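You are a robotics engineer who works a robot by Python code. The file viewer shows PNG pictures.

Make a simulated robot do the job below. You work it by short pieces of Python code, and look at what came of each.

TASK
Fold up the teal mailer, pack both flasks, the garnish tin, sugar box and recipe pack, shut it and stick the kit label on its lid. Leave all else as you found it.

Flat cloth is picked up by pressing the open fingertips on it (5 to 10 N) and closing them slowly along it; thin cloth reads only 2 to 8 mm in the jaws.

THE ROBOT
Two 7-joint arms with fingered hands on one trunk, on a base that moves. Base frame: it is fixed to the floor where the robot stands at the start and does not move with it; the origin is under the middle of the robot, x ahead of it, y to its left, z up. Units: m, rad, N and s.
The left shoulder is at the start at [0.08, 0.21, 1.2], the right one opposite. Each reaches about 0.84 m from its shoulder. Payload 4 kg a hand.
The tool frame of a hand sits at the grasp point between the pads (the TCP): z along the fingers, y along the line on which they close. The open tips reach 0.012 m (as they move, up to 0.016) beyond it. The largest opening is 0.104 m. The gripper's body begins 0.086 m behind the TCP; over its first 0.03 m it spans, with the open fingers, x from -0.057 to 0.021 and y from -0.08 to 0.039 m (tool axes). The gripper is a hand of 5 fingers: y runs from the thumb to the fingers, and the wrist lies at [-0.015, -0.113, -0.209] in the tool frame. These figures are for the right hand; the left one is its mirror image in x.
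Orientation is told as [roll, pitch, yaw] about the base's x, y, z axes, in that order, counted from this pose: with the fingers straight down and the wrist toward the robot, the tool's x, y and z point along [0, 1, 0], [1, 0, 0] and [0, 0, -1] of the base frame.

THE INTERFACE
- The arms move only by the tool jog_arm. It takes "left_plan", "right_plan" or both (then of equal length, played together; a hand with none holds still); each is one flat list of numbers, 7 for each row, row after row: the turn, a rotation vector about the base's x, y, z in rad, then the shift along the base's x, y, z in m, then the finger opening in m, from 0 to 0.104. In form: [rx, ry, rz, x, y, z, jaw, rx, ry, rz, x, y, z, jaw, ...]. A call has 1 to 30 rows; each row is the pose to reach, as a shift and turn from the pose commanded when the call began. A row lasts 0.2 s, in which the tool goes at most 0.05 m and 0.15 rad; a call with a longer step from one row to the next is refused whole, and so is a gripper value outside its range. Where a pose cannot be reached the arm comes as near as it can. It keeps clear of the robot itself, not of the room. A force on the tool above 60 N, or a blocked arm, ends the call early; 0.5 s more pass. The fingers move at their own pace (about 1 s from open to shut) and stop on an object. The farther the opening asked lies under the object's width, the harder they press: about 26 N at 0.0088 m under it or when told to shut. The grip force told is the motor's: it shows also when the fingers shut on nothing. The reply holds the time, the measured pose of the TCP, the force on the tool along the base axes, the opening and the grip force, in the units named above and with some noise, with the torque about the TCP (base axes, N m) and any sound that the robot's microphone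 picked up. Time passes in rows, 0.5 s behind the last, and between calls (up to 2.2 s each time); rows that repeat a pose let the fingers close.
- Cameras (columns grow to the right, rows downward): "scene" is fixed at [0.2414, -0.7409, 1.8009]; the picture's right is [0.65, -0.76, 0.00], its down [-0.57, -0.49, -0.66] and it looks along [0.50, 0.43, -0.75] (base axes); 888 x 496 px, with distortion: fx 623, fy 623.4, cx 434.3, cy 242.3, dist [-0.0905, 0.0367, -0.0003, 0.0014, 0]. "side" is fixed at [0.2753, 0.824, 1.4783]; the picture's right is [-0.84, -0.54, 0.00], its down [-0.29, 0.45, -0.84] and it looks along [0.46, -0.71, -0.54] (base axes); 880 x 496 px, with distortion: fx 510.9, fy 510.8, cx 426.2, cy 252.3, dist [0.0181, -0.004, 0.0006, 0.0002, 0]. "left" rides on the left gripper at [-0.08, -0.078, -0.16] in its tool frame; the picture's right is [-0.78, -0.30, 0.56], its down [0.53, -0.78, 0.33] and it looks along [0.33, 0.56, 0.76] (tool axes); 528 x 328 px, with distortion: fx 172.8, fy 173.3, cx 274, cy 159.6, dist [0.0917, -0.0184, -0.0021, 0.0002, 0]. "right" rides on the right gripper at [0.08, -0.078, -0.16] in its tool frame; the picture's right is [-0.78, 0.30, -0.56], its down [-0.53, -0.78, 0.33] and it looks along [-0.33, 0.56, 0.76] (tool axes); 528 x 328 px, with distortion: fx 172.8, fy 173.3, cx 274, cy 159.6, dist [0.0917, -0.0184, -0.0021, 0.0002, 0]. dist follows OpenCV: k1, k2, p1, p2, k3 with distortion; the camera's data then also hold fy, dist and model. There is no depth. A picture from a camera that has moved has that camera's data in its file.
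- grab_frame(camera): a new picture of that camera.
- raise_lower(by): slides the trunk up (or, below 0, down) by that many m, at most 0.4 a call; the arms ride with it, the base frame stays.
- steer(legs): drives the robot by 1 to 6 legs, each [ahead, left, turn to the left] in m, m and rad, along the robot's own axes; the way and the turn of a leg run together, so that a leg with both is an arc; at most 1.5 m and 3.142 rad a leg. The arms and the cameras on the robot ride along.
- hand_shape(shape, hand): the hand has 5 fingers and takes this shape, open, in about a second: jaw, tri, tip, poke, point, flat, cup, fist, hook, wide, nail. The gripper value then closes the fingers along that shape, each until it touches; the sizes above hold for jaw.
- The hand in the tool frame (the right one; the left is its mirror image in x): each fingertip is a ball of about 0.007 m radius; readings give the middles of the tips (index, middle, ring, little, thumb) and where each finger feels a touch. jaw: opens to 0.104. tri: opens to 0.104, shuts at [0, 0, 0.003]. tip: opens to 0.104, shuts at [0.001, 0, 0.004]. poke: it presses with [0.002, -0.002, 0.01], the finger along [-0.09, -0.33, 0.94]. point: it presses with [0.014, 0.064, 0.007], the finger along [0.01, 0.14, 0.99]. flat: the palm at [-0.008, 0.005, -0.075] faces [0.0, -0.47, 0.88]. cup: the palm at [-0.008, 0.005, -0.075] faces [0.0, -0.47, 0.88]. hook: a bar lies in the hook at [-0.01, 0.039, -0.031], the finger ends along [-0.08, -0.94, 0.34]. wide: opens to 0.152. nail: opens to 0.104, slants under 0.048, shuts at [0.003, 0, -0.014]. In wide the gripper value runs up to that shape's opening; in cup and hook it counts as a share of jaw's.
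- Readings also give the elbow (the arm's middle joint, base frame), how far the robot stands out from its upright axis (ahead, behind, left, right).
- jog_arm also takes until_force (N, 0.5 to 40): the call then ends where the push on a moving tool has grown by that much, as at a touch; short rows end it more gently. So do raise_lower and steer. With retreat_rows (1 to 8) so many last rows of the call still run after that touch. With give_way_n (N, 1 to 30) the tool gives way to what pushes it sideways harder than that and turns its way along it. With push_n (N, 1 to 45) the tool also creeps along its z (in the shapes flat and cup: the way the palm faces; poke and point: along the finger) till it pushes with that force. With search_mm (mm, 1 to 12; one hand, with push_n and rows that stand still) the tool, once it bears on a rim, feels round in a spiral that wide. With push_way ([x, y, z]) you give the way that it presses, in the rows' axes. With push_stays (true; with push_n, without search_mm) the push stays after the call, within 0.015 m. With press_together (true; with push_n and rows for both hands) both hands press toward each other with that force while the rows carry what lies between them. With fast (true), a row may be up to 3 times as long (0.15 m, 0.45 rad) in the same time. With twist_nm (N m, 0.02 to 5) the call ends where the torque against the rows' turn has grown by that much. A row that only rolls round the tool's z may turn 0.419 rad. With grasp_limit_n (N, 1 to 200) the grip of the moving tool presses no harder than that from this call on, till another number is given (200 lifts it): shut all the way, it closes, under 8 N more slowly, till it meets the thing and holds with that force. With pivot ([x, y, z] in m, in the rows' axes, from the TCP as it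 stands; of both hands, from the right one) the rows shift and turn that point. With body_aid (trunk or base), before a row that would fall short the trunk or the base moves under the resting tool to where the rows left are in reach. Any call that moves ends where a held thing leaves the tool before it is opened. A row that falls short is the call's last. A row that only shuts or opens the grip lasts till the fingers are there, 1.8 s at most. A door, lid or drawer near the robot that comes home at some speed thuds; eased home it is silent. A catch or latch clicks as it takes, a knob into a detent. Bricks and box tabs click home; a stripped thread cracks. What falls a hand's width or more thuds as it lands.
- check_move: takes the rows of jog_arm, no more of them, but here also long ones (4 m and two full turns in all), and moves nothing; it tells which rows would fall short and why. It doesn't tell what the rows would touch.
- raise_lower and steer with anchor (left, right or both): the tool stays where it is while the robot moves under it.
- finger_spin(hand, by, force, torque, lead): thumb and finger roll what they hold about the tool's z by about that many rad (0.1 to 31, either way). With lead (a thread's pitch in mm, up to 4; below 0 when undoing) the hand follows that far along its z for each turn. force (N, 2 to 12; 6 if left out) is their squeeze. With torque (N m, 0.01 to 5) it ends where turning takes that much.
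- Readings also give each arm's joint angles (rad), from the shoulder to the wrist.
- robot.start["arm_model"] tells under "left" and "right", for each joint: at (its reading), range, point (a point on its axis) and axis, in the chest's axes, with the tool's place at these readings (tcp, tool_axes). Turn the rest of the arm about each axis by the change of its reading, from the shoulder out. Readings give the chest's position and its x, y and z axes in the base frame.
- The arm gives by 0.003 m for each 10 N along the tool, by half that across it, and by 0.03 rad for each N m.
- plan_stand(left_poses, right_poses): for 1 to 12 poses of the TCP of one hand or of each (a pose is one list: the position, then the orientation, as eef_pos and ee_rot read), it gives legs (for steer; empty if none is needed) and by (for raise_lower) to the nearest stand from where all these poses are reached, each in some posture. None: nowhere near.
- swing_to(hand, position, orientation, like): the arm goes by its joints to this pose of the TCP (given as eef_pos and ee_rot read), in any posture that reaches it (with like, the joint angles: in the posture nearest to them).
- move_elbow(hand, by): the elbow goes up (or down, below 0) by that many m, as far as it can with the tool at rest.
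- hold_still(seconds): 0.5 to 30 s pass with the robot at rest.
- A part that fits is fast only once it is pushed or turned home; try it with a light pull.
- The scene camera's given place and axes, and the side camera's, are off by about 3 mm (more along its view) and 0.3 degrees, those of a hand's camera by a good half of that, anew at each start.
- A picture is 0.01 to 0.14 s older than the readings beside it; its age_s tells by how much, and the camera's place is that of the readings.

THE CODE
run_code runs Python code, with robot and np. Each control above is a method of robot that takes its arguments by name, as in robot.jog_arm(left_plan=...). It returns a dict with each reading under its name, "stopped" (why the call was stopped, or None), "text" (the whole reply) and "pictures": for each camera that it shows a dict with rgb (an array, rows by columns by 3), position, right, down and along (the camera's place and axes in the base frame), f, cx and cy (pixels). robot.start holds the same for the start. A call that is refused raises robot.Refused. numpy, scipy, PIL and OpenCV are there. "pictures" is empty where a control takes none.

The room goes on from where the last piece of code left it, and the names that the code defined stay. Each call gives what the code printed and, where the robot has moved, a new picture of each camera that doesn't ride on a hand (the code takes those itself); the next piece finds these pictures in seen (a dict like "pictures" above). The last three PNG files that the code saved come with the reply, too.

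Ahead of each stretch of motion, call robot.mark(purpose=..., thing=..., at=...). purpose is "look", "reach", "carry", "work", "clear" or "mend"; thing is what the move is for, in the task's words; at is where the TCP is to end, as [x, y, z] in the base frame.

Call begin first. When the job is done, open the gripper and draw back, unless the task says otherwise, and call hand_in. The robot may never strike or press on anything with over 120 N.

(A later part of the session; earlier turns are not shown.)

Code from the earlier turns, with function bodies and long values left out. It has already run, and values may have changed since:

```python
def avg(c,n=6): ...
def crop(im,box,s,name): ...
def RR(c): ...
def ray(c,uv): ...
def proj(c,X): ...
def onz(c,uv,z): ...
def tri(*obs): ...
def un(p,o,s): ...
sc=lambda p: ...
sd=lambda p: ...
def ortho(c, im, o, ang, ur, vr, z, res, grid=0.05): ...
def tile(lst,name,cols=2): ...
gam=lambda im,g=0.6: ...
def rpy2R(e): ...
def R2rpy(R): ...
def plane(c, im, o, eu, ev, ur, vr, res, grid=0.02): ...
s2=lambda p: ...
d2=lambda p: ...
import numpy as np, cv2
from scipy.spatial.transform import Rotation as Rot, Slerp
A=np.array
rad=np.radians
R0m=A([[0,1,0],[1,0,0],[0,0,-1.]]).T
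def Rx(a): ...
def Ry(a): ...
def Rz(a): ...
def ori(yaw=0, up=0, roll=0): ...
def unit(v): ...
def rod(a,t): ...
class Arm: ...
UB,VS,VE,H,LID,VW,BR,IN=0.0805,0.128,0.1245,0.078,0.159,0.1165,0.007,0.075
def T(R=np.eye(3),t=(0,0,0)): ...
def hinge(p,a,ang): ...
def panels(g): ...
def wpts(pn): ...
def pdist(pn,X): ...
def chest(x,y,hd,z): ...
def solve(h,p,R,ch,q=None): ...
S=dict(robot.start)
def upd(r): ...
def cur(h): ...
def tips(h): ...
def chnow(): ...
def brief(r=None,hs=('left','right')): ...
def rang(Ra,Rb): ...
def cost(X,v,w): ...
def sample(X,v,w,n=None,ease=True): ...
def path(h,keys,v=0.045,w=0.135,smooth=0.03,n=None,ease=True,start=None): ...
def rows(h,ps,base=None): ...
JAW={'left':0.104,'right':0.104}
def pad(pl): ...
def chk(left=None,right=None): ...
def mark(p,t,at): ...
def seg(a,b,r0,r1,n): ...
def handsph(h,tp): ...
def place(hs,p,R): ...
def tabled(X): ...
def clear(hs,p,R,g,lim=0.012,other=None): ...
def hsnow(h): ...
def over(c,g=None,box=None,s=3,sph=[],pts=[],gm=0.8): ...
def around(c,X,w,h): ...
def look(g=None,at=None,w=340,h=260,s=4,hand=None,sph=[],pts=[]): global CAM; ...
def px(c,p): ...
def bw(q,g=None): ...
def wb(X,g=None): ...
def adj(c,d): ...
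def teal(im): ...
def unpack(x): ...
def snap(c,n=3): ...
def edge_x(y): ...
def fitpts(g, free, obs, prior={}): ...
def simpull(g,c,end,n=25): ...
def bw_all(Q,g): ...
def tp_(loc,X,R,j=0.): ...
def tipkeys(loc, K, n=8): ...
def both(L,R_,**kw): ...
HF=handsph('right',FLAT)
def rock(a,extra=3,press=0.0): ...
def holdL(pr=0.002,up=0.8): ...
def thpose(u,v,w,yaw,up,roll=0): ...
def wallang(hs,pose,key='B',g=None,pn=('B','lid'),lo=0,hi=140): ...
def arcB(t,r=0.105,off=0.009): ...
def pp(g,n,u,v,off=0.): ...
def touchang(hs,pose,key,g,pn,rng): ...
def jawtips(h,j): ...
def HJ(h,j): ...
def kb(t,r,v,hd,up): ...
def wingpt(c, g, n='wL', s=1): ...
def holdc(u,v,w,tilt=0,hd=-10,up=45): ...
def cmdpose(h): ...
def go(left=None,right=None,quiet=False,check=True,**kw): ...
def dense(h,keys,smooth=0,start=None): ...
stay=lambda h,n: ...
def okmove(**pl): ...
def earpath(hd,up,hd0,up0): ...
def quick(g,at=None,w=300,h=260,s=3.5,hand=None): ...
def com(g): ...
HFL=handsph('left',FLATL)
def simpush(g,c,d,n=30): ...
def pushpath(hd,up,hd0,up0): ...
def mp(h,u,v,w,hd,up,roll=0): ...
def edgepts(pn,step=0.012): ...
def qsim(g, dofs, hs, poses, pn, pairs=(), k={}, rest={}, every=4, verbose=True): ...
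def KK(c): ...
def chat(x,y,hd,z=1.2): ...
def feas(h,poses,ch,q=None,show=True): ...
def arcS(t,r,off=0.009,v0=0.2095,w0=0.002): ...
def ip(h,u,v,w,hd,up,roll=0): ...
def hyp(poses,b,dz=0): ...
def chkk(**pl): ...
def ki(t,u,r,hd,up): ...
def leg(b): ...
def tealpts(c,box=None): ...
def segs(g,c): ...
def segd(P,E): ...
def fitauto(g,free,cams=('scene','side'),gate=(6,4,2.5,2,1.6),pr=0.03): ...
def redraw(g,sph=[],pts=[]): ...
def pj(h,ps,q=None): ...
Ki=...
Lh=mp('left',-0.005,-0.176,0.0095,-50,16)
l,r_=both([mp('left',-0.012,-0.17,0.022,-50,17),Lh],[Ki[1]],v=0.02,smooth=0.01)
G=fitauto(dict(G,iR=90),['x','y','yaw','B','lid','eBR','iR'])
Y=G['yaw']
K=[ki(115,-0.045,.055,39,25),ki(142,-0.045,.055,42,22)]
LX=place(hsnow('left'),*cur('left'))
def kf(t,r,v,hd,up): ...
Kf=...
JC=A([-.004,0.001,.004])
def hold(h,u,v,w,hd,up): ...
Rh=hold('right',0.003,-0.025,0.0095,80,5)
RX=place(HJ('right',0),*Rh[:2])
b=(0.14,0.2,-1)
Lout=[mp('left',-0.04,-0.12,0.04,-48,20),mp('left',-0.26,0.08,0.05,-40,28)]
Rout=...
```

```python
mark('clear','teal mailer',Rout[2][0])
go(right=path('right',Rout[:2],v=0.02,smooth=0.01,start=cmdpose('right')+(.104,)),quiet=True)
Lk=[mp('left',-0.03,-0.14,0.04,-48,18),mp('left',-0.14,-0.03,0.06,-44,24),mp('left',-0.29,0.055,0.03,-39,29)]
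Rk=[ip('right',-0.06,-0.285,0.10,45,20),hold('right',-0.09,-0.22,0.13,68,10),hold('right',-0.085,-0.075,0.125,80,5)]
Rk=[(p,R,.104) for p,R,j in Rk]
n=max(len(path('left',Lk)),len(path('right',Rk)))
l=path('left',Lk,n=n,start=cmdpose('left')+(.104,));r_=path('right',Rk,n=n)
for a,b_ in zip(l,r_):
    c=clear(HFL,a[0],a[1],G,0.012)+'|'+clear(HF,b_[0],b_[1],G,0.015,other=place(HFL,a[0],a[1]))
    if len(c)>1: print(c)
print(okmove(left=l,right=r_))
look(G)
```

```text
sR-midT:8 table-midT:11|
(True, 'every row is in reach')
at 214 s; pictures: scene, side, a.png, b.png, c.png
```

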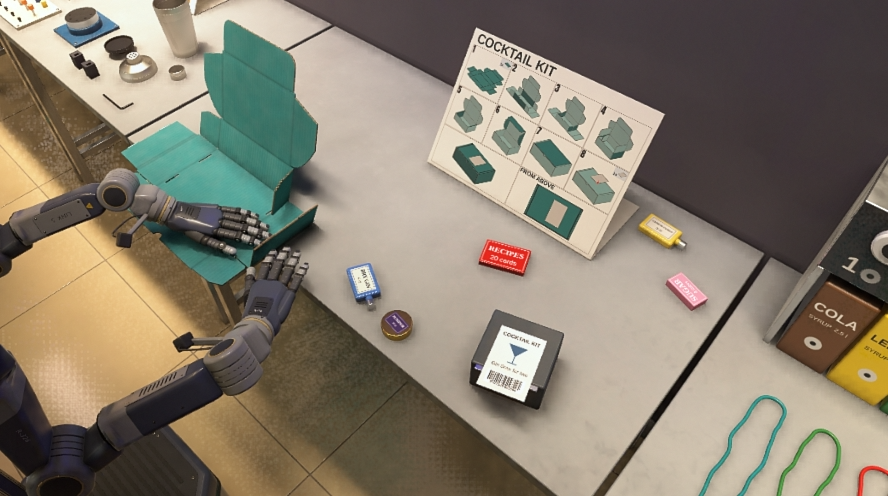

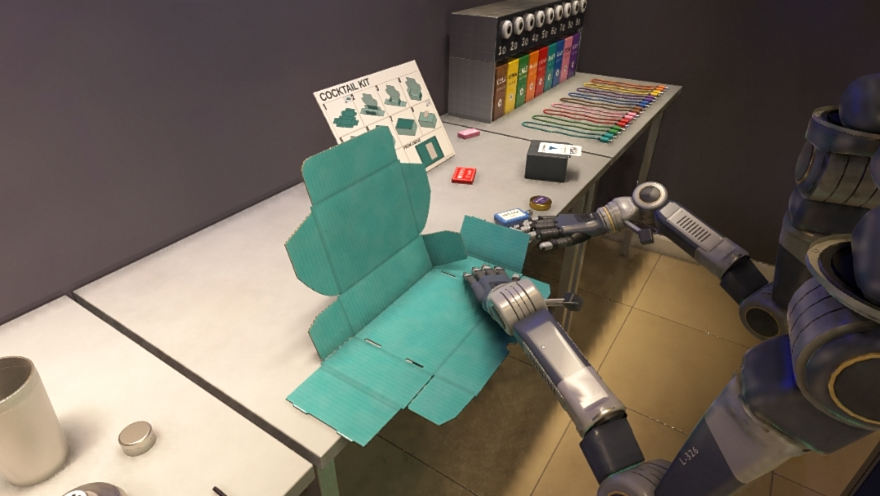

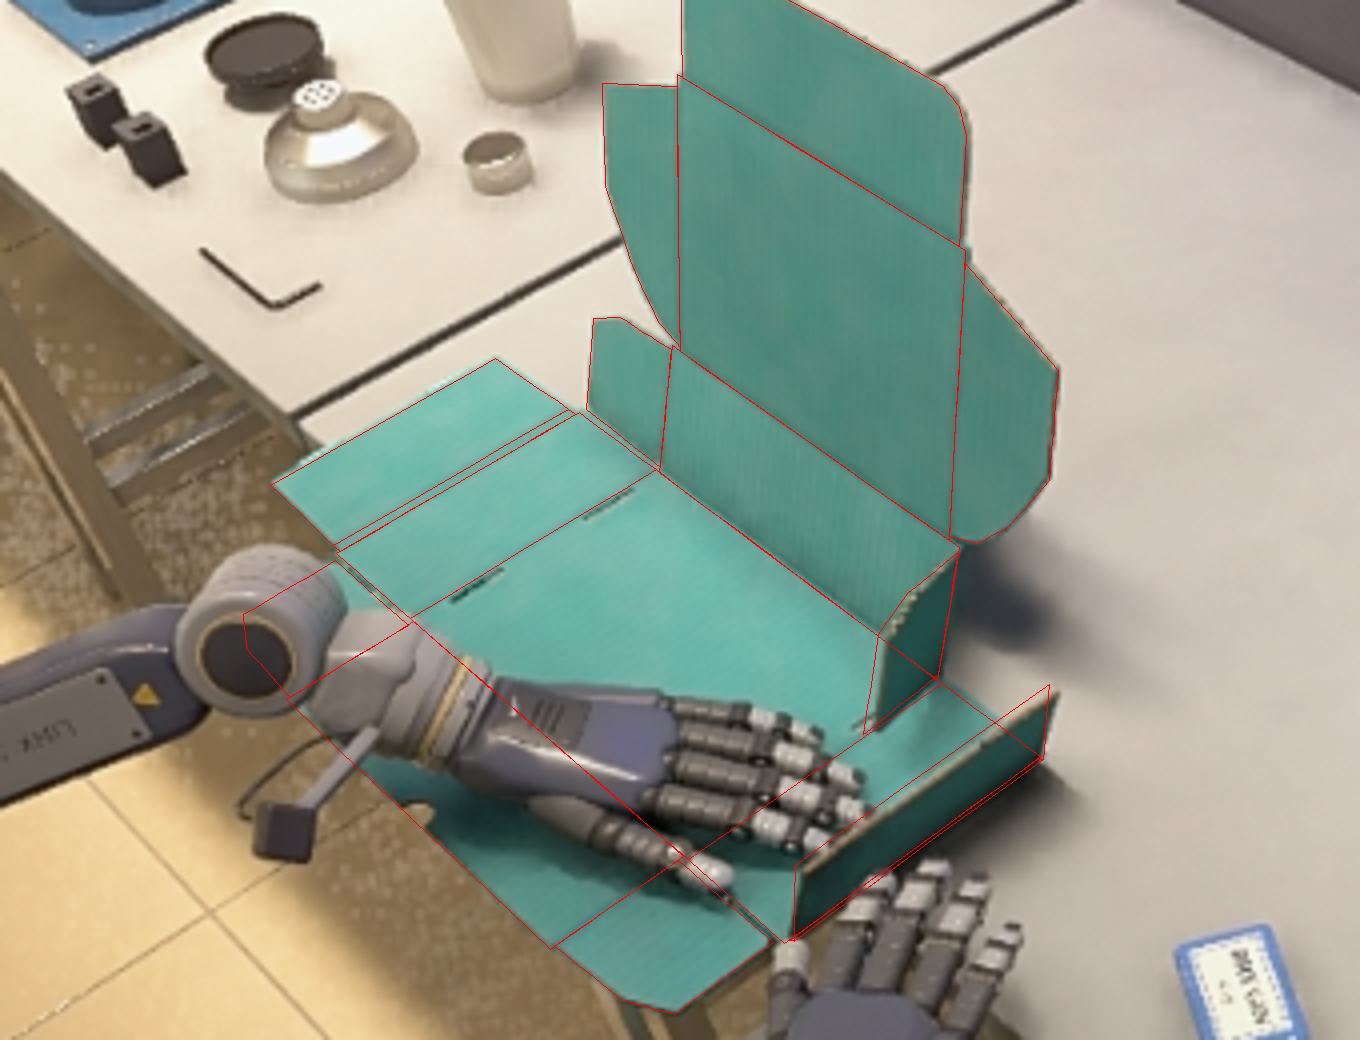

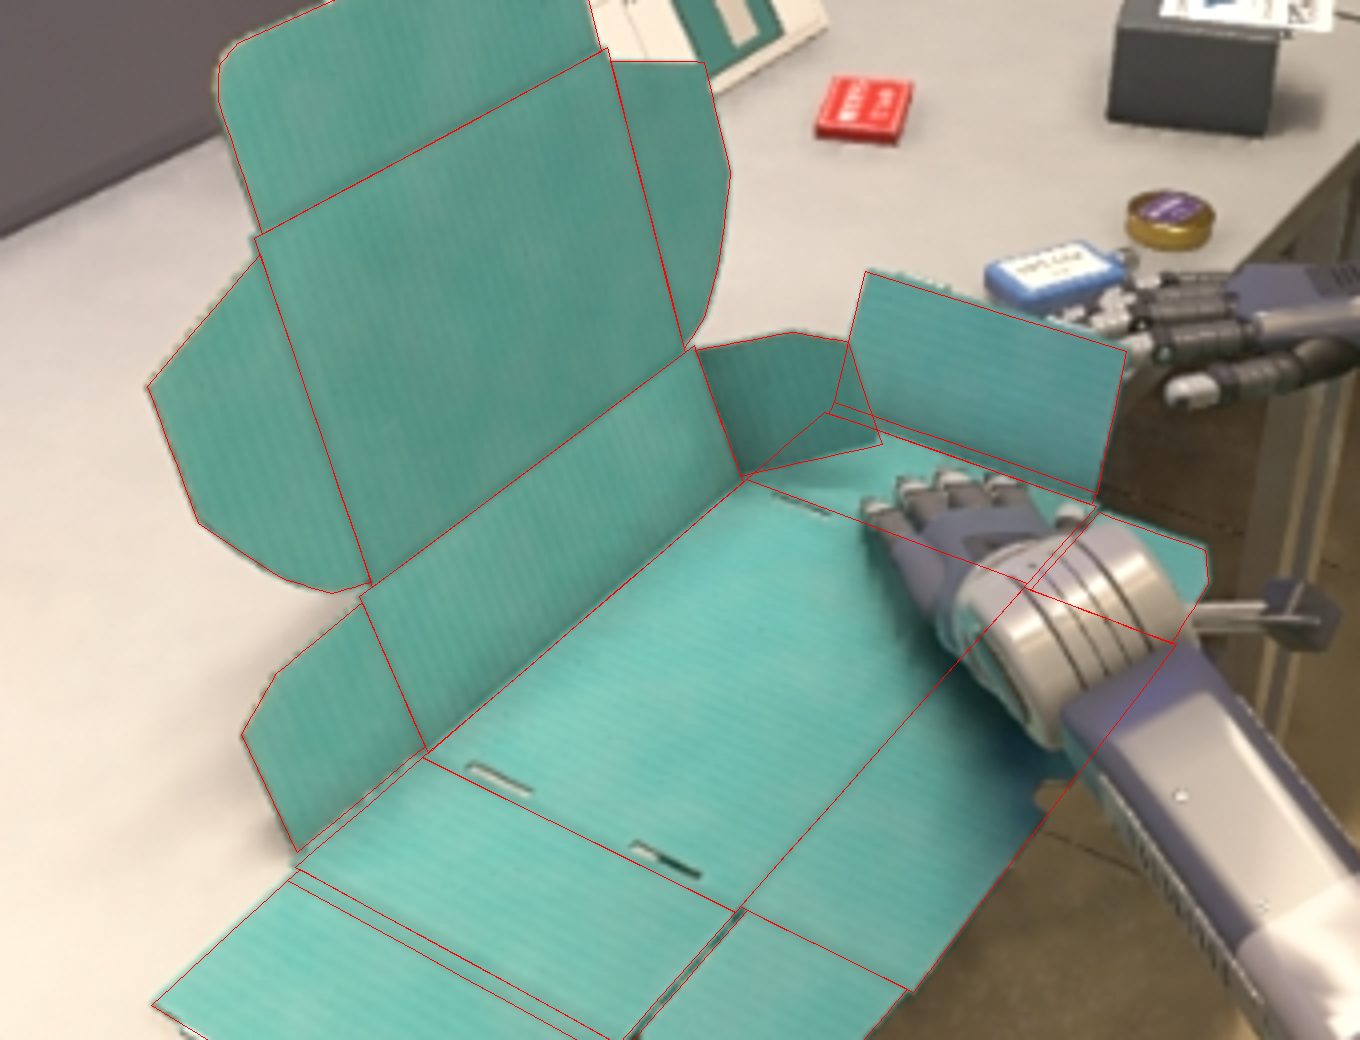

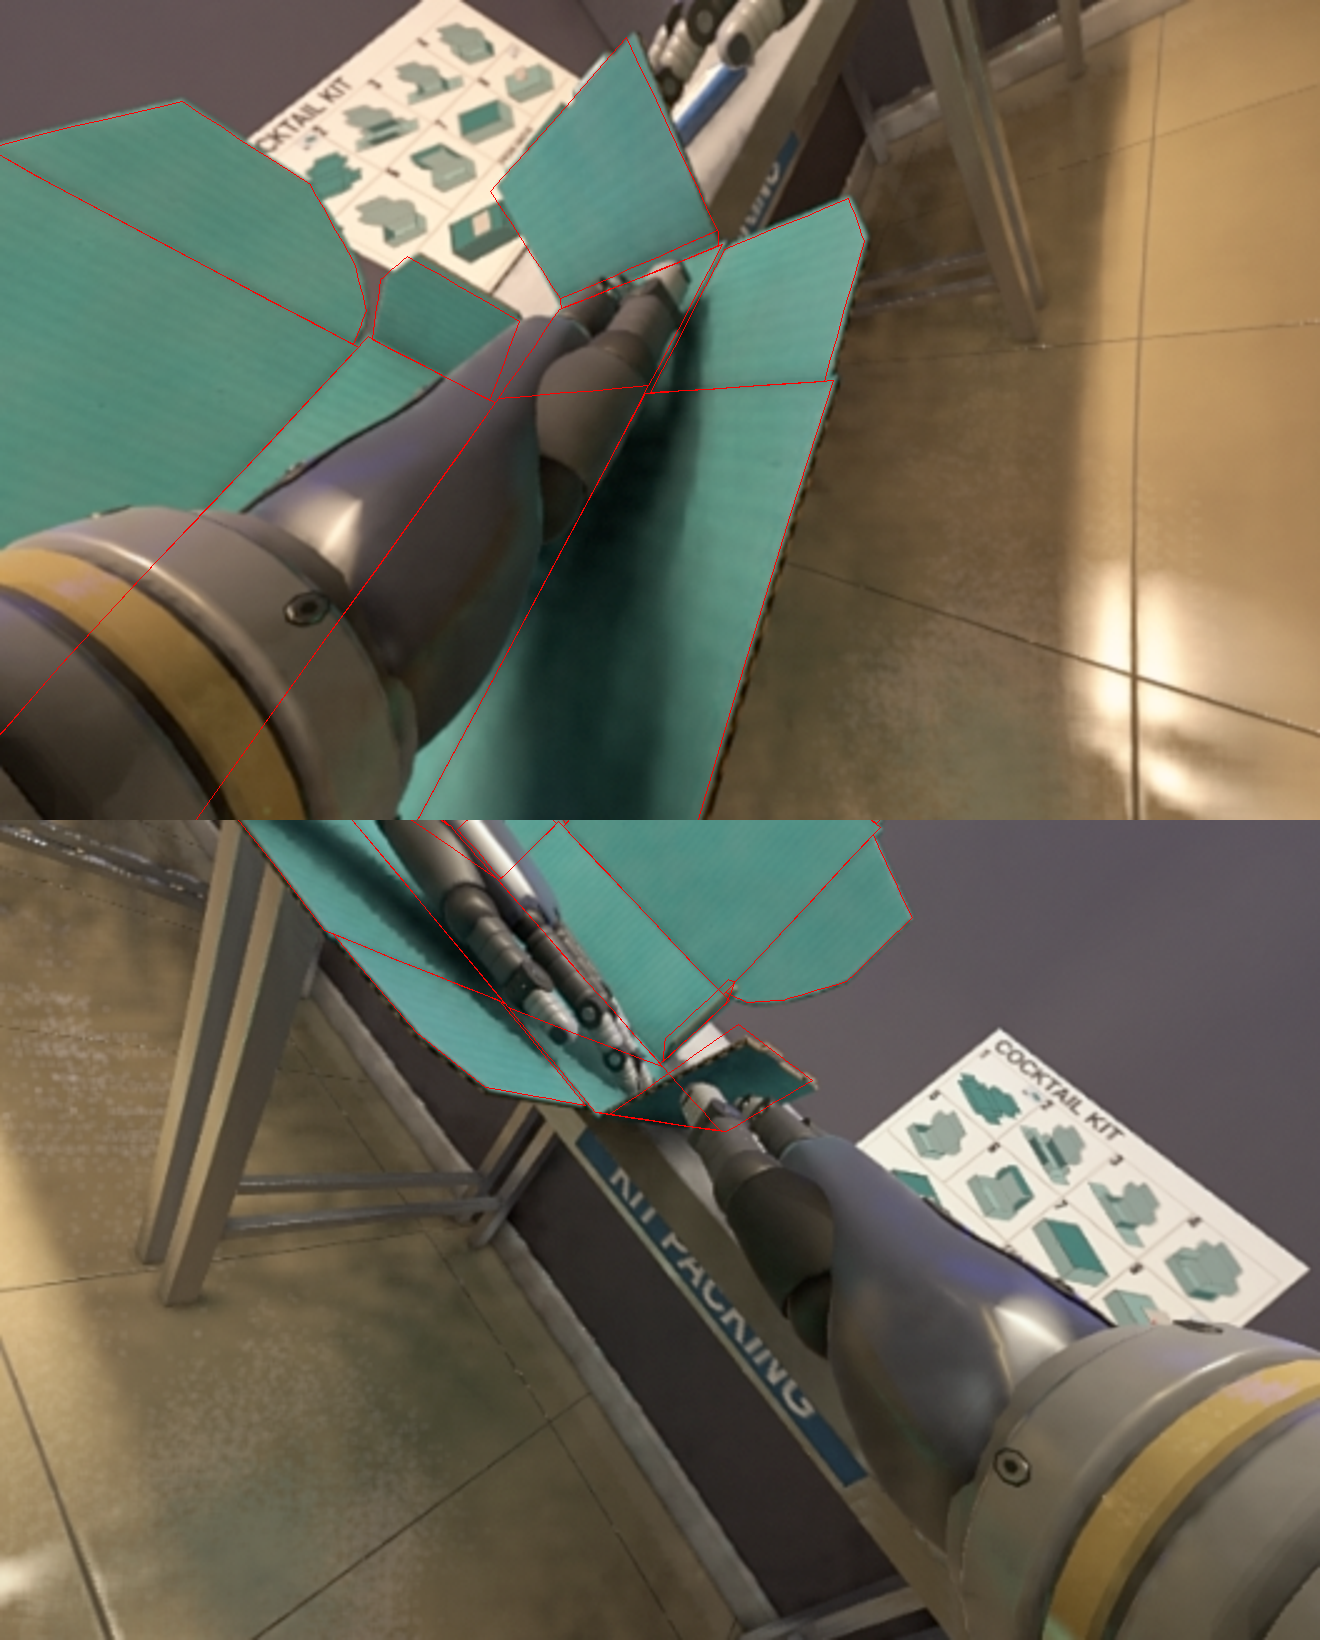

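```python
G['iR']=68
mark('reach','teal mailer',Rh[0])
go(left=l,right=r_)
r=upd(robot.hand_shape(shape='jaw',hand='right'));JAW['right']=.104
print(S['left_joint angles'],S['left_elbow'],S['right_joint angles'],S['right_elbow'])
print(wb(tips('left')).round(3),wb(tips('right')).round(3))
b=(0.14,0.2,-1)
print(chkk(left=hyp(Kf,b),right=hyp([Rh],b)))
```

```text
t 216.7 stopped: None
  left [0.2949, 0.3136, 0.839] [-0.001, -0.498, -0.702] F [-0.1, 0.7, -0.1] T [0.03, -0.02, 0.01] op 0.0959 g 0.1
  right [0.567, 0.1333, 1.0114] [-0.008, -0.082, 1.377] F [0.1, 0.5, 0.3] T [-0.02, 0.0, 0.01] op 0.0958 g 0.1
  > left joints allow a turn about the tool's z of: [2.967, 0.0]
  > right joints allow a turn about the tool's z of: [3.491, -2.269]
[0.241, -0.955, 0.323, 2.18, -1.635, 1.134, 1.417] [-0.1051, 0.3165, 1.0445] [0.504, 1.134, -0.991, 1.492, 1.443, -1.442, -0.585] [0.3641, -0.1833, 1.0615]
[[-0.314  0.045  0.026]
 [-0.292  0.056  0.025]
 [-0.284  0.078  0.025]
 [-0.29   0.111  0.026]
 [-0.368  0.051  0.027]] [[-0.083 -0.015  0.134]
 [-0.066 -0.015  0.131]
 [-0.05  -0.016  0.136]
 [-0.035 -0.025  0.157]
 [-0.107 -0.123  0.121]]
every row is in reach
at 218 s; pictures: scene, side
```

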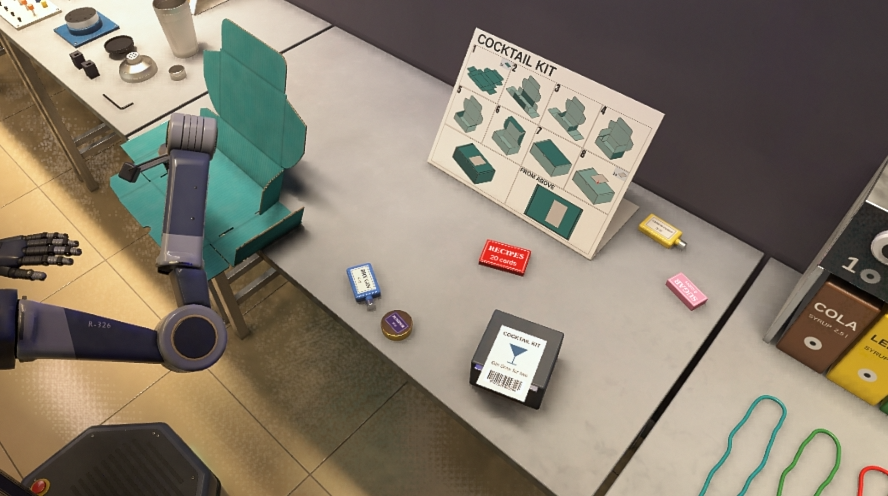

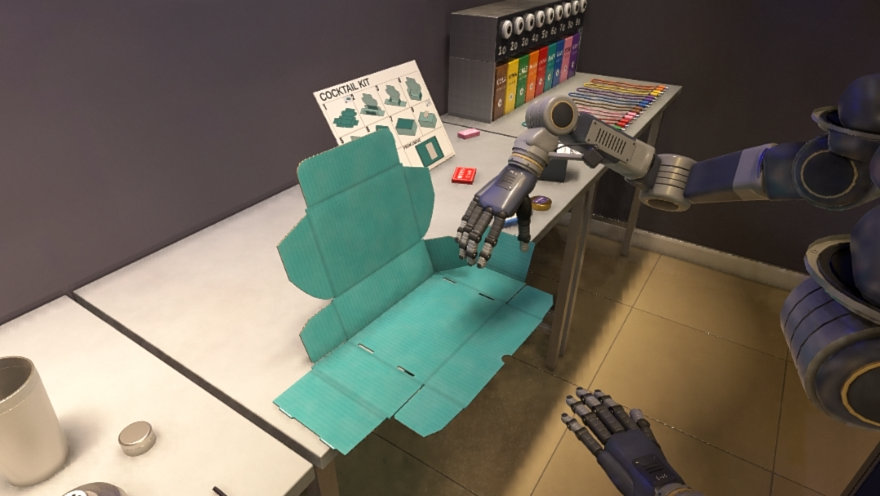

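```python
look(None)
g=fitauto(dict(G,x=.655,y=.23,yaw=-6),['x','y','yaw'],gate=(14,10,7,5,3))
g=fitauto(g,['x','y','yaw','B','lid','eBR','iR','F']);redraw(g)
```

```text
{'x': 0.651, 'y': 0.2257, 'yaw': -4.8} inliers {'scene': (497, 672), 'side': (612, 754)}
{'x': 0.6505, 'y': 0.2257, 'yaw': -4.8, 'B': 66.8, 'lid': 7.4, 'eBR': 69.9, 'iR': 66.1, 'F': -0.0} inliers {'scene': (425, 672), 'side': (587, 754)}
at 218 s; pictures: c.png, a.png, b.png
```

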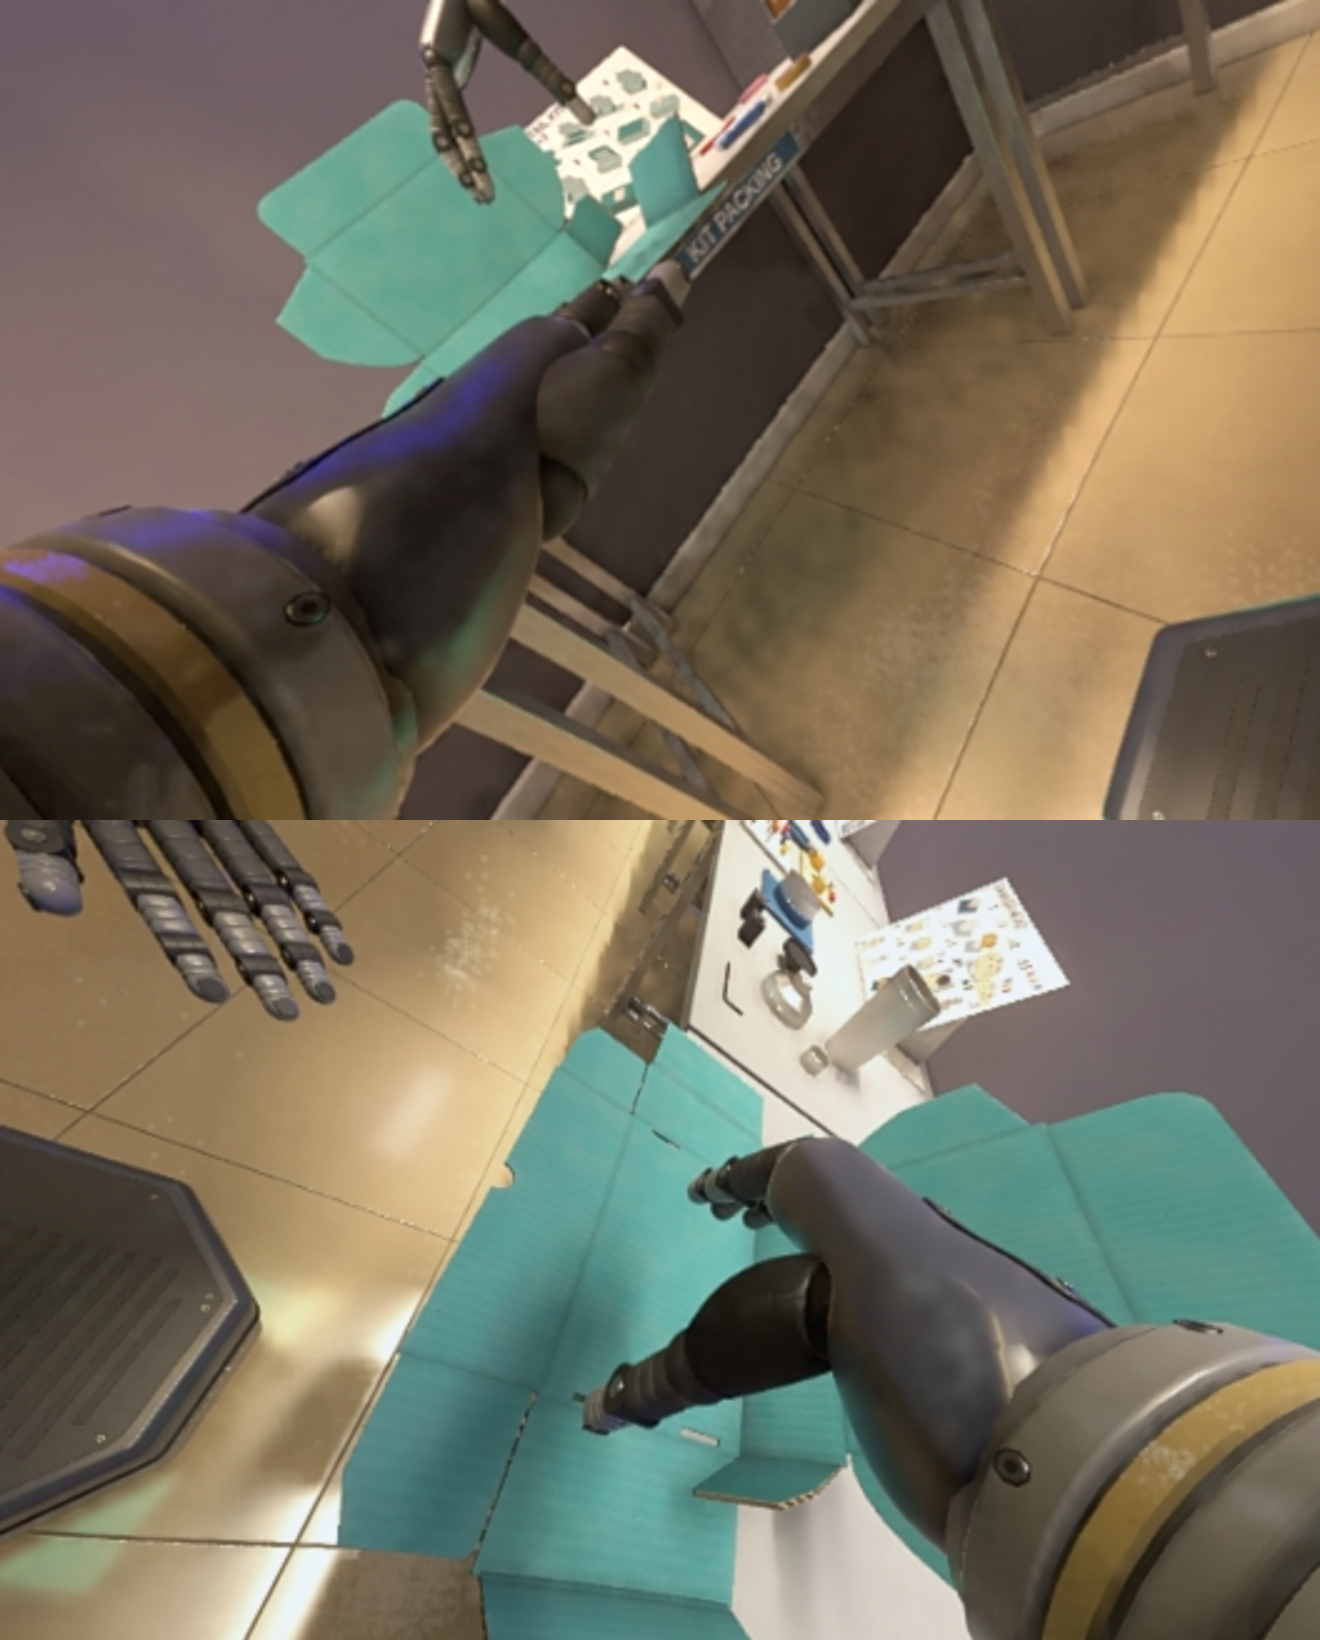

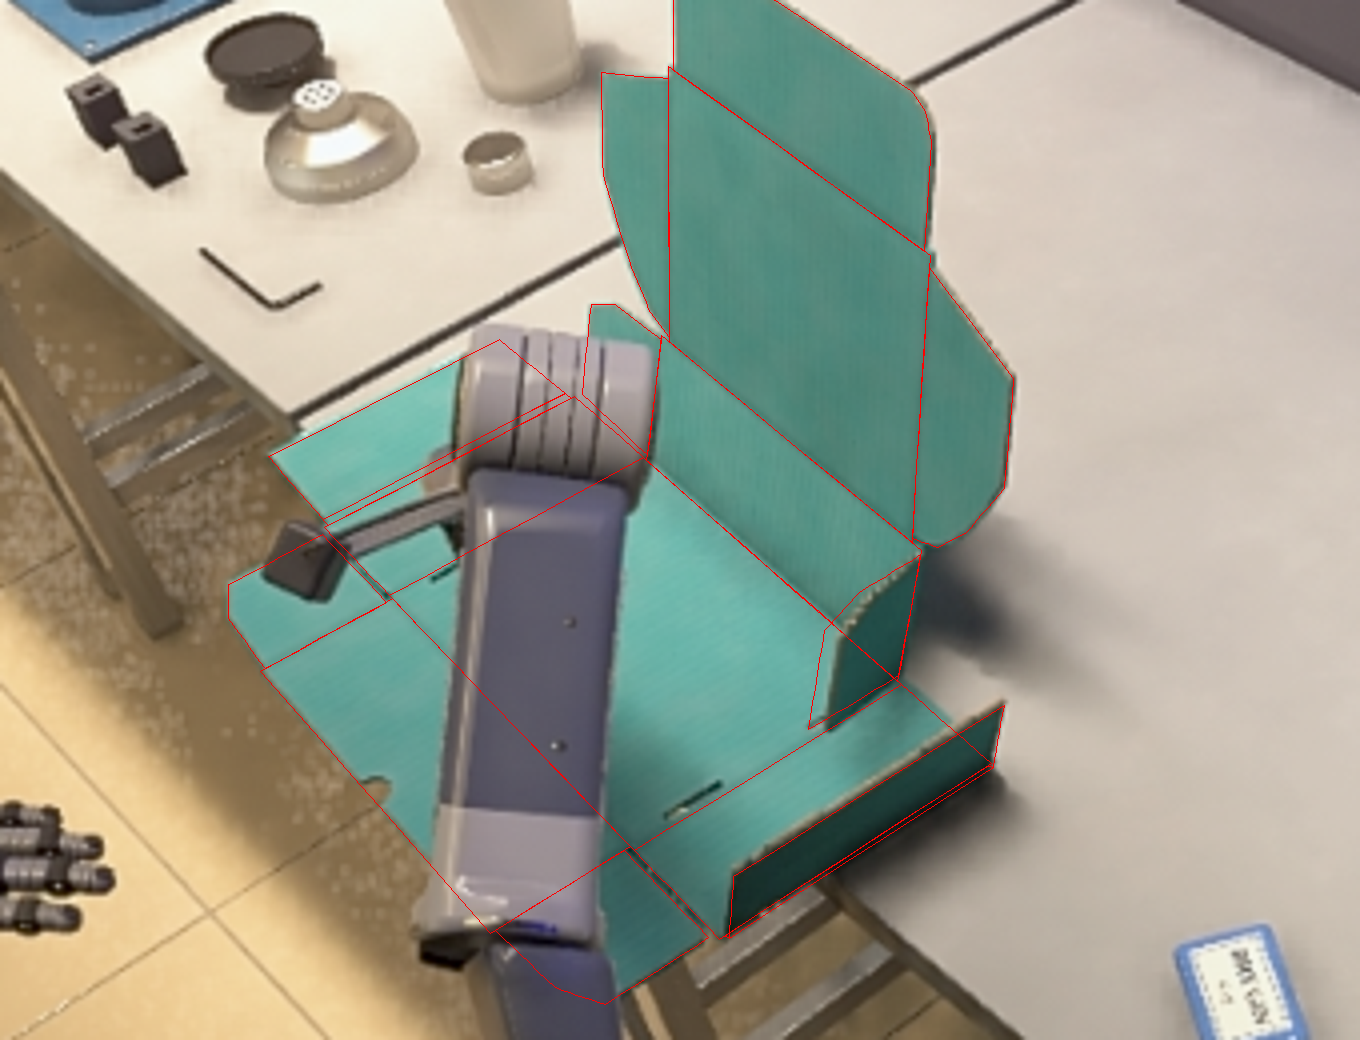

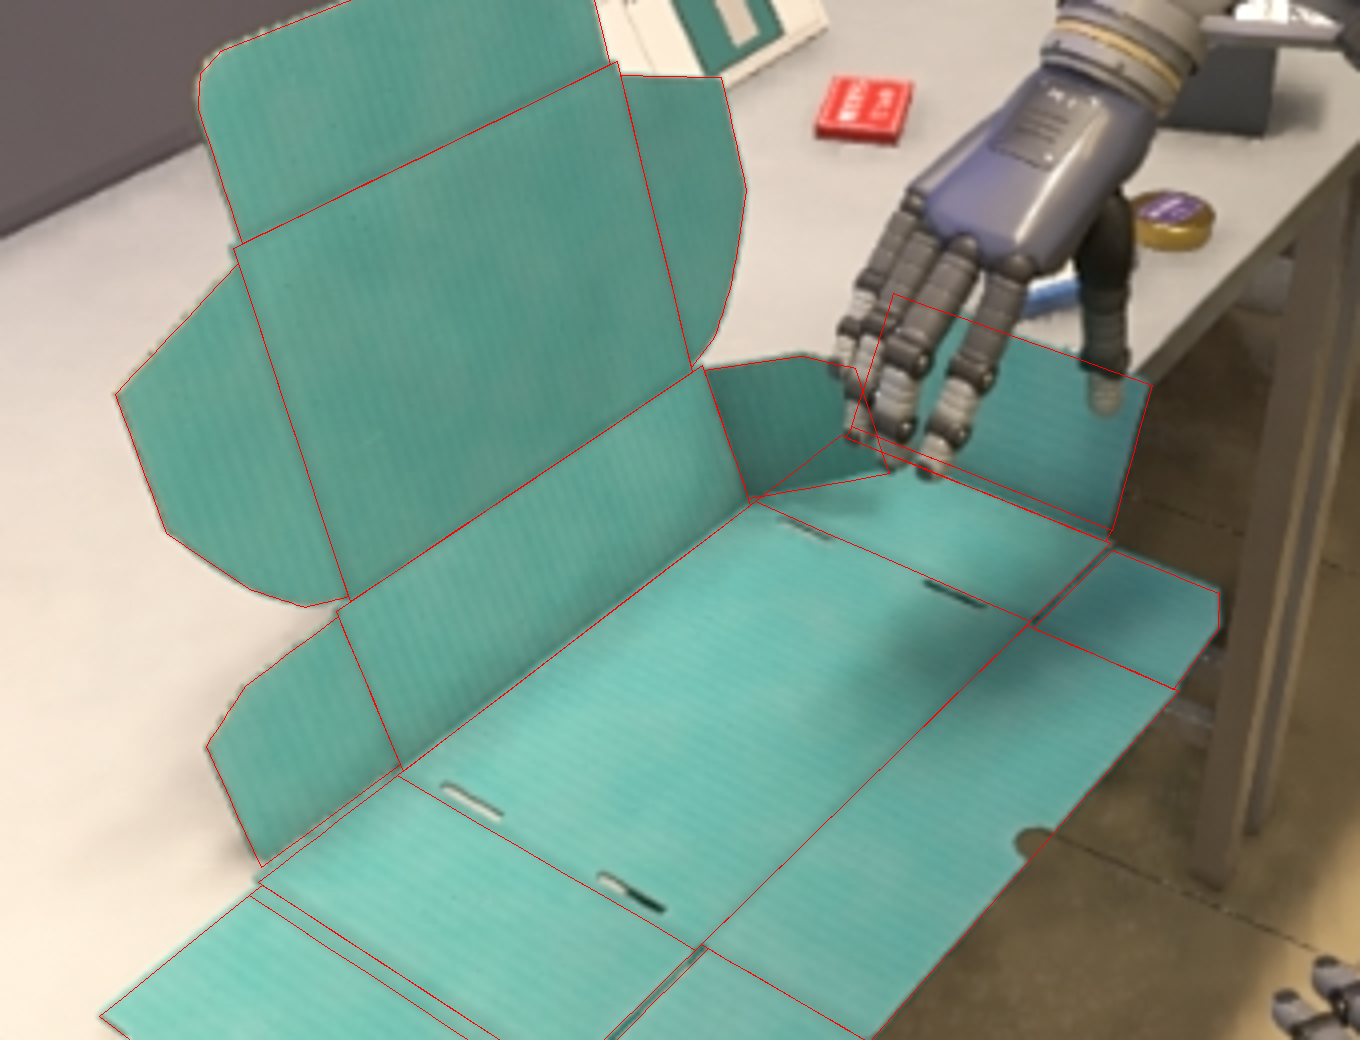

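```python
G=dict(g,x=g['x']+.0008,eBR=67,F=0);Y=G['yaw']
g1=dict(G,F=72)
KeF=[mp('left',-0.135,0.178,0.035,-50,24),mp('left',-0.08,0.175,0.032,-55,24),mp('left',-0.04,0.158,0.036,-60,24),mp('left',-0.014,0.125,0.042,-65,24),mp('left',-0.008,0.083,0.046,-68,24)]
g2=qsim(g1,['F','eFL'],HFL,path('left',KeF[1:],v=0.003,ease=False,smooth=0.01,start=KeF[0]),['F','eFL'],every=6,k={'eFL':.02})
KeB=[mp('left',0.145,0.215,0.035,-72,10),mp('left',0.145,0.170,0.03,-72,10),mp('left',0.09,0.160,0.031,-75,12),mp('left',0.05,0.143,0.037,-78,14),mp('left',0.03,0.118,0.044,-80,16),mp('left',0.022,0.080,0.047,-80,16)]
g1=dict(g1,eFL=66)
g2=qsim(g1,['B','eBL','eFL'],HFL,path('left',KeB[1:],v=0.003,ease=False,smooth=0.01,start=KeB[0]),['B','eBL','wL','eFL'],every=6,k={'eBL':.02,'eFL':.02})
def ks(t,u,r,hd,up): v,w=arcS(t,r,v0=VS,w0=0);return ip('left',u,v,w,hd,up)
KsL=[ip('left',-0.13,0.215,-0.016,-15,27),ip('left',-0.068,0.195,-0.016,-12,27),ks(12,-0.068,.066,-13,27),ks(35,-0.06,.066,-22,27),ks(60,-0.045,.066,-38,27),ks(85,-0.035,.066,-50,26),ks(104,-0.035,.066,-55,24)]
g1=dict(g1,eBL=66)
g2=qsim(g1,['sL','iL','eBL','eFL','F','B'],HFL,path('left',KsL[1:],v=0.003,ease=False,smooth=0.01,start=KsL[0]),['sL','iL','F','eFL'],pairs=[('eFL','sL'),('eBL','sL'),('eFL','iL'),('eBL','iL')],every=6,k={'eBL':.02,'eFL':.02,'iL':.4})
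for k in KsL:print(clear(HFL,k[0],k[1],None,0.012))
```

```text
0 {'F': 72, 'eFL': 0} 
6 {'F': 72, 'eFL': 0} 
12 {'F': 74, 'eFL': 9} eFL-ringT:0.1
18 {'F': 74, 'eFL': 21} eFL-ringT:0.1
24 {'F': 75, 'eFL': 34} eFL-midT:0.2
30 {'F': 76, 'eFL': 51} eFL-midT:0.4
36 {'F': 74, 'eFL': 67} eFL-midT:0.4
42 {'F': 73, 'eFL': 82} eFL-midT:0.5
48 {'F': 71, 'eFL': 97} eFL-idxT:0.7
54 {'F': 69, 'eFL': 112} eFL-idxT:0.7
60 {'F': 68, 'eFL': 125} eFL-idxT:0.6
63 {'F': 65, 'eFL': 129} eFL-idxT:0.8
0 {'B': 67, 'eBL': -1, 'eFL': 66} 
6 {'B': 67, 'eBL': -1, 'eFL': 66} 
12 {'B': 67, 'eBL': -1, 'eFL': 66} 
18 {'B': 69, 'eBL': 10, 'eFL': 66} eBL-idxD:0.1
24 {'B': 70, 'eBL': 23, 'eFL': 66} eBL-idxD:0.1
30 {'B': 72, 'eBL': 45, 'eFL': 66} eBL-idxT:0.4
36 {'B': 69, 'eBL': 64, 'eFL': 66} eBL-idxT:0.4
42 {'B': 68, 'eBL': 77, 'eFL': 66} eBL-idxT:0.4
48 {'B': 67, 'eBL': 93, 'eFL': 66} eBL-midT:0.6
54 {'B': 66, 'eBL': 106, 'eFL': 68} eBL-midT:0.6 eFL-thT:0.0
60 {'B': 65, 'eBL': 117, 'eFL': 81} eBL-midT:0.6 eFL-thT:0.1
66 {'B': 63, 'eBL': 126, 'eFL': 98} eBL-ringT:0.7 eFL-thT:0.2
0 {'sL': 0, 'iL': 0, 'eBL': 66, 'eFL': 66, 'F': 72, 'B': 67} 
6 {'sL': 0, 'iL': 0, 'eBL': 66, 'eFL': 66, 'F': 72, 'B': 67} 
12 {'sL': 0, 'iL': 0, 'eBL': 66, 'eFL': 66, 'F': 72, 'B': 67} 
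18 {'sL': 0, 'iL': 0, 'eBL': 66, 'eFL': 66, 'F': 72, 'B': 67} 
24 {'sL': 10, 'iL': 0, 'eBL': 66, 'eFL': 66, 'F': 72, 'B': 67} sL-idxD:0.2
30 {'sL': 23, 'iL': 0, 'eBL': 66, 'eFL': 66, 'F': 72, 'B': 67} sL-idxD:0.6
36 {'sL': 36, 'iL': 0, 'eBL': 66, 'eFL': 66, 'F': 72, 'B': 67} sL-idxT:0.9
42 {'sL': 49, 'iL': 0, 'eBL': 69, 'eFL': 72, 'F': 70, 'B': 66} sL-idxT:1.3 eFL|sL:0.1 eBL|sL:0.0
48 {'sL': 61, 'iL': 0, 'eBL': 76, 'eFL': 78, 'F': 71, 'B': 66} sL-idxT:1.6 eFL|sL:0.1 eBL|sL:0.1
54 {'sL': 75, 'iL': 0, 'eBL': 83, 'eFL': 84, 'F': 71, 'B': 66} sL-idxT:2.0 eFL|sL:0.1 eBL|sL:0.1
60 {'sL': 91, 'iL': 0, 'eBL': 91, 'eFL': 91, 'F': 72, 'B': 67} sL-idxT:3.1 eFL|sL:0.4 eBL|iL:0.2
64 {'sL': 103, 'iL': -1, 'eBL': 116, 'eFL': 111, 'F': 74, 'B': 70} sL-idxT:4.1 eFL|sL:1.3 eBL|sL:0.6 eFL|iL:1.1 eBL|iL:1.0

table-midT:1
table-midT:3
at 218 s; pictures: none, as the robot has not moved
```

```python
sc,sd=CAM['scene'],CAM['side']
print('cup base',onz(sc,(183,48),.88).round(3),onz(sd,(38,462),.88).round(3),'cap',onz(sc,(178,75),.88).round(3),onz(sd,(137,444),.88).round(3),'top',onz(sc,(138,70),.88).round(3),'key',onz(sc,(113,108),.88).round(3))
cb=onz(sc,(183,48),.88).reshape(-1)
for z in (1.0,1.02,1.04): print(z,proj(sd,[cb[0],cb[1],z]).round(),proj(sc,[cb[0],cb[1],z]).round())
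for k in KeB+KsL: 
    X=place(HFL,k[0],k[1]);print(X[[-6,-4,-3,-2],:3].round(2).tolist(),'cup',(np.hypot(*(X[:,:2]-cb[:2]).T)-X[:,3]-.045).min().round(3))
Kf=[mp('left',-0.19,0.085,-0.022,-40,30),mp('left',-0.142,0.055,-0.022,-40,30),kf(15,.062,.055,-40,30),kf(45,.062,.055,-40,29),kf(75,.062,.055,-40,27),kf(105,.062,.055,-40,24),kf(132,.062,.055,-40,20)]
Rh=hold('right',0.004,-0.025,0.0095,80,5)
seq=Kf[:2]+Kf[3::3]+[kf(65,.06,.07,-42,26),KeF[0],KeF[2],KeF[4],mp('left',0.0,0.23,0.045,-70,18)]+KeB[:3]+KeB[-1:]+[mp('left',0.0,0.23,0.05,-65,18),mp('left',-0.14,0.23,0.04,-30,25)]+KsL[:2]+KsL[3::3]
for b in ((0.14,0.22,-4),(0.18,0.25,-8),(0.16,0.26,-12)): print(b,chkk(left=hyp(seq,b),right=hyp([Rh],b)))
```

```text
cup base [0.936 0.76  0.88 ] [0.935 0.741 0.88 ] cap [0.853 0.658 0.88 ] [0.852 0.656 0.88 ] top [0.797 0.764 0.88 ] key [0.666 0.665 0.88 ]
1.0 [[-22. 410.]] [[170.   8.]]
1.02 [[-30. 398.]] [[168.   1.]]
1.04 [[-39. 386.]] [[165.  -7.]]
[[0.78, 0.61, 1.0], [0.78, 0.67, 1.07], [0.75, 0.67, 1.07], [0.67, 0.61, 1.03]] cup 0.096
[[0.77, 0.56, 1.0], [0.77, 0.63, 1.06], [0.74, 0.62, 1.06], [0.67, 0.57, 1.02]] cup 0.124
[[0.73, 0.56, 0.99], [0.73, 0.63, 1.05], [0.7, 0.62, 1.05], [0.62, 0.57, 1.02]] cup 0.159
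[[0.69, 0.55, 0.99], [0.7, 0.62, 1.05], [0.67, 0.62, 1.05], [0.59, 0.57, 1.02]] cup 0.187
[[0.68, 0.53, 0.99], [0.69, 0.6, 1.05], [0.66, 0.6, 1.05], [0.58, 0.55, 1.02]] cup 0.208
[[0.67, 0.49, 1.0], [0.67, 0.57, 1.05], [0.64, 0.56, 1.05], [0.57, 0.51, 1.02]] cup 0.238
[[0.37, 0.54, 0.9], [0.3, 0.58, 0.94], [0.29, 0.55, 0.94], [0.31, 0.46, 0.91]] cup 0.41
[[0.43, 0.51, 0.9], [0.35, 0.54, 0.94], [0.34, 0.52, 0.94], [0.37, 0.42, 0.91]] cup 0.378
[[0.43, 0.51, 0.92], [0.36, 0.55, 0.96], [0.35, 0.52, 0.96], [0.37, 0.43, 0.93]] cup 0.377
[[0.45, 0.53, 0.94], [0.39, 0.58, 0.98], [0.37, 0.55, 0.98], [0.38, 0.45, 0.96]] cup 0.368
[[0.5, 0.55, 0.97], [0.45, 0.61, 1.0], [0.43, 0.59, 1.0], [0.41, 0.5, 0.98]] cup 0.361
[[0.54, 0.54, 0.98], [0.51, 0.62, 1.02], [0.48, 0.6, 1.02], [0.44, 0.51, 1.0]] cup 0.365
[[0.56, 0.53, 0.99], [0.53, 0.6, 1.03], [0.5, 0.59, 1.03], [0.45, 0.5, 1.01]] cup 0.35
(0.14, 0.22, -4) left hand would fall short: row 10, 11, 12, 13, 14 (row 10: joint 1, 2 at its end (1 is at the shoulder); short by 0.138 m and 0.14 rad; another posture of the arm reaches the last pose; with body_aid the robot looks for a place from which the rows are in reach)
(0.18, 0.25, -8) left hand would fall short: row 10, 11, 12, 13 (row 10: joint 1, 2 at its end (1 is at the shoulder); short by 0.069 m and 0.07 rad; another posture of the arm reaches the last pose; with body_aid the robot looks for a place from which the rows are in reach)
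(0.16, 0.26, -12) every row is in reach
at 218 s; pictures: scene, side
```

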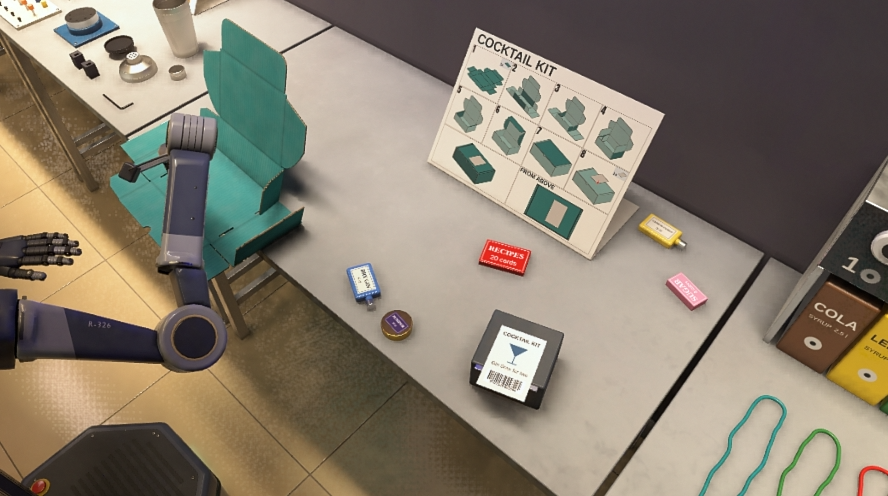

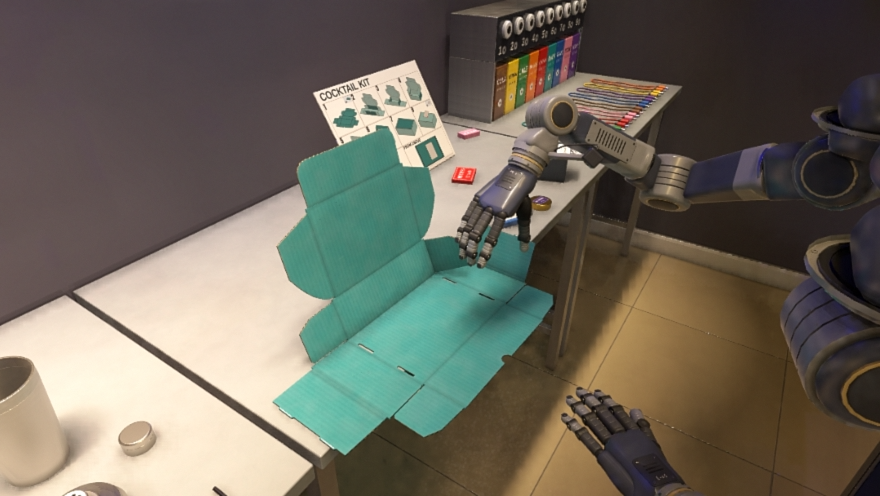

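```python
def R2rpy(R): return [float(x) for x in Rot.from_matrix(R@R0m.T).as_euler('xyz')]
print(R2rpy(cur('left')[1]),S['left_ee_rot'])
b=(0.17,0.26,-12)
pre=mp('left',-0.215,0.085,0.01,-40,30);tg=hyp([pre],b)[0]
for q0 in ([0.3,-0.6,0.2,2.2,1.2,-1.,-1.5],[-0.2,-0.5,0.5,2.2,0.8,-1.,-1.2],[0.8,-0.3,-0.6,2.2,0.8,-1.,-1.]):
    q,e,el=solve('left',tg[0],tg[1],chnow(),A(q0));print(q.round(2),round(e,4),el.round(2))
print(tg[0].round(3),cur('left')[0])
```

```text
[-0.002999999999999947, -0.496, -0.702] [-0.003, -0.496, -0.702]
[ 0.74 -1.    0.41  2.08  1.53 -1.52 -2.01] 0.0 [-0.05  0.2   1.05]
[ 0.73 -1.    0.41  2.08  1.53 -1.52 -2.01] 0.0 [-0.05  0.2   1.05]
[ 0.74 -1.    0.41  2.08  1.53 -1.53 -2.01] 0.0 [-0.05  0.2   1.05]
[0.241 0.33  0.822] [0.2951 0.3135 0.8392]
at 218 s; pictures: none, as the robot has not moved
```

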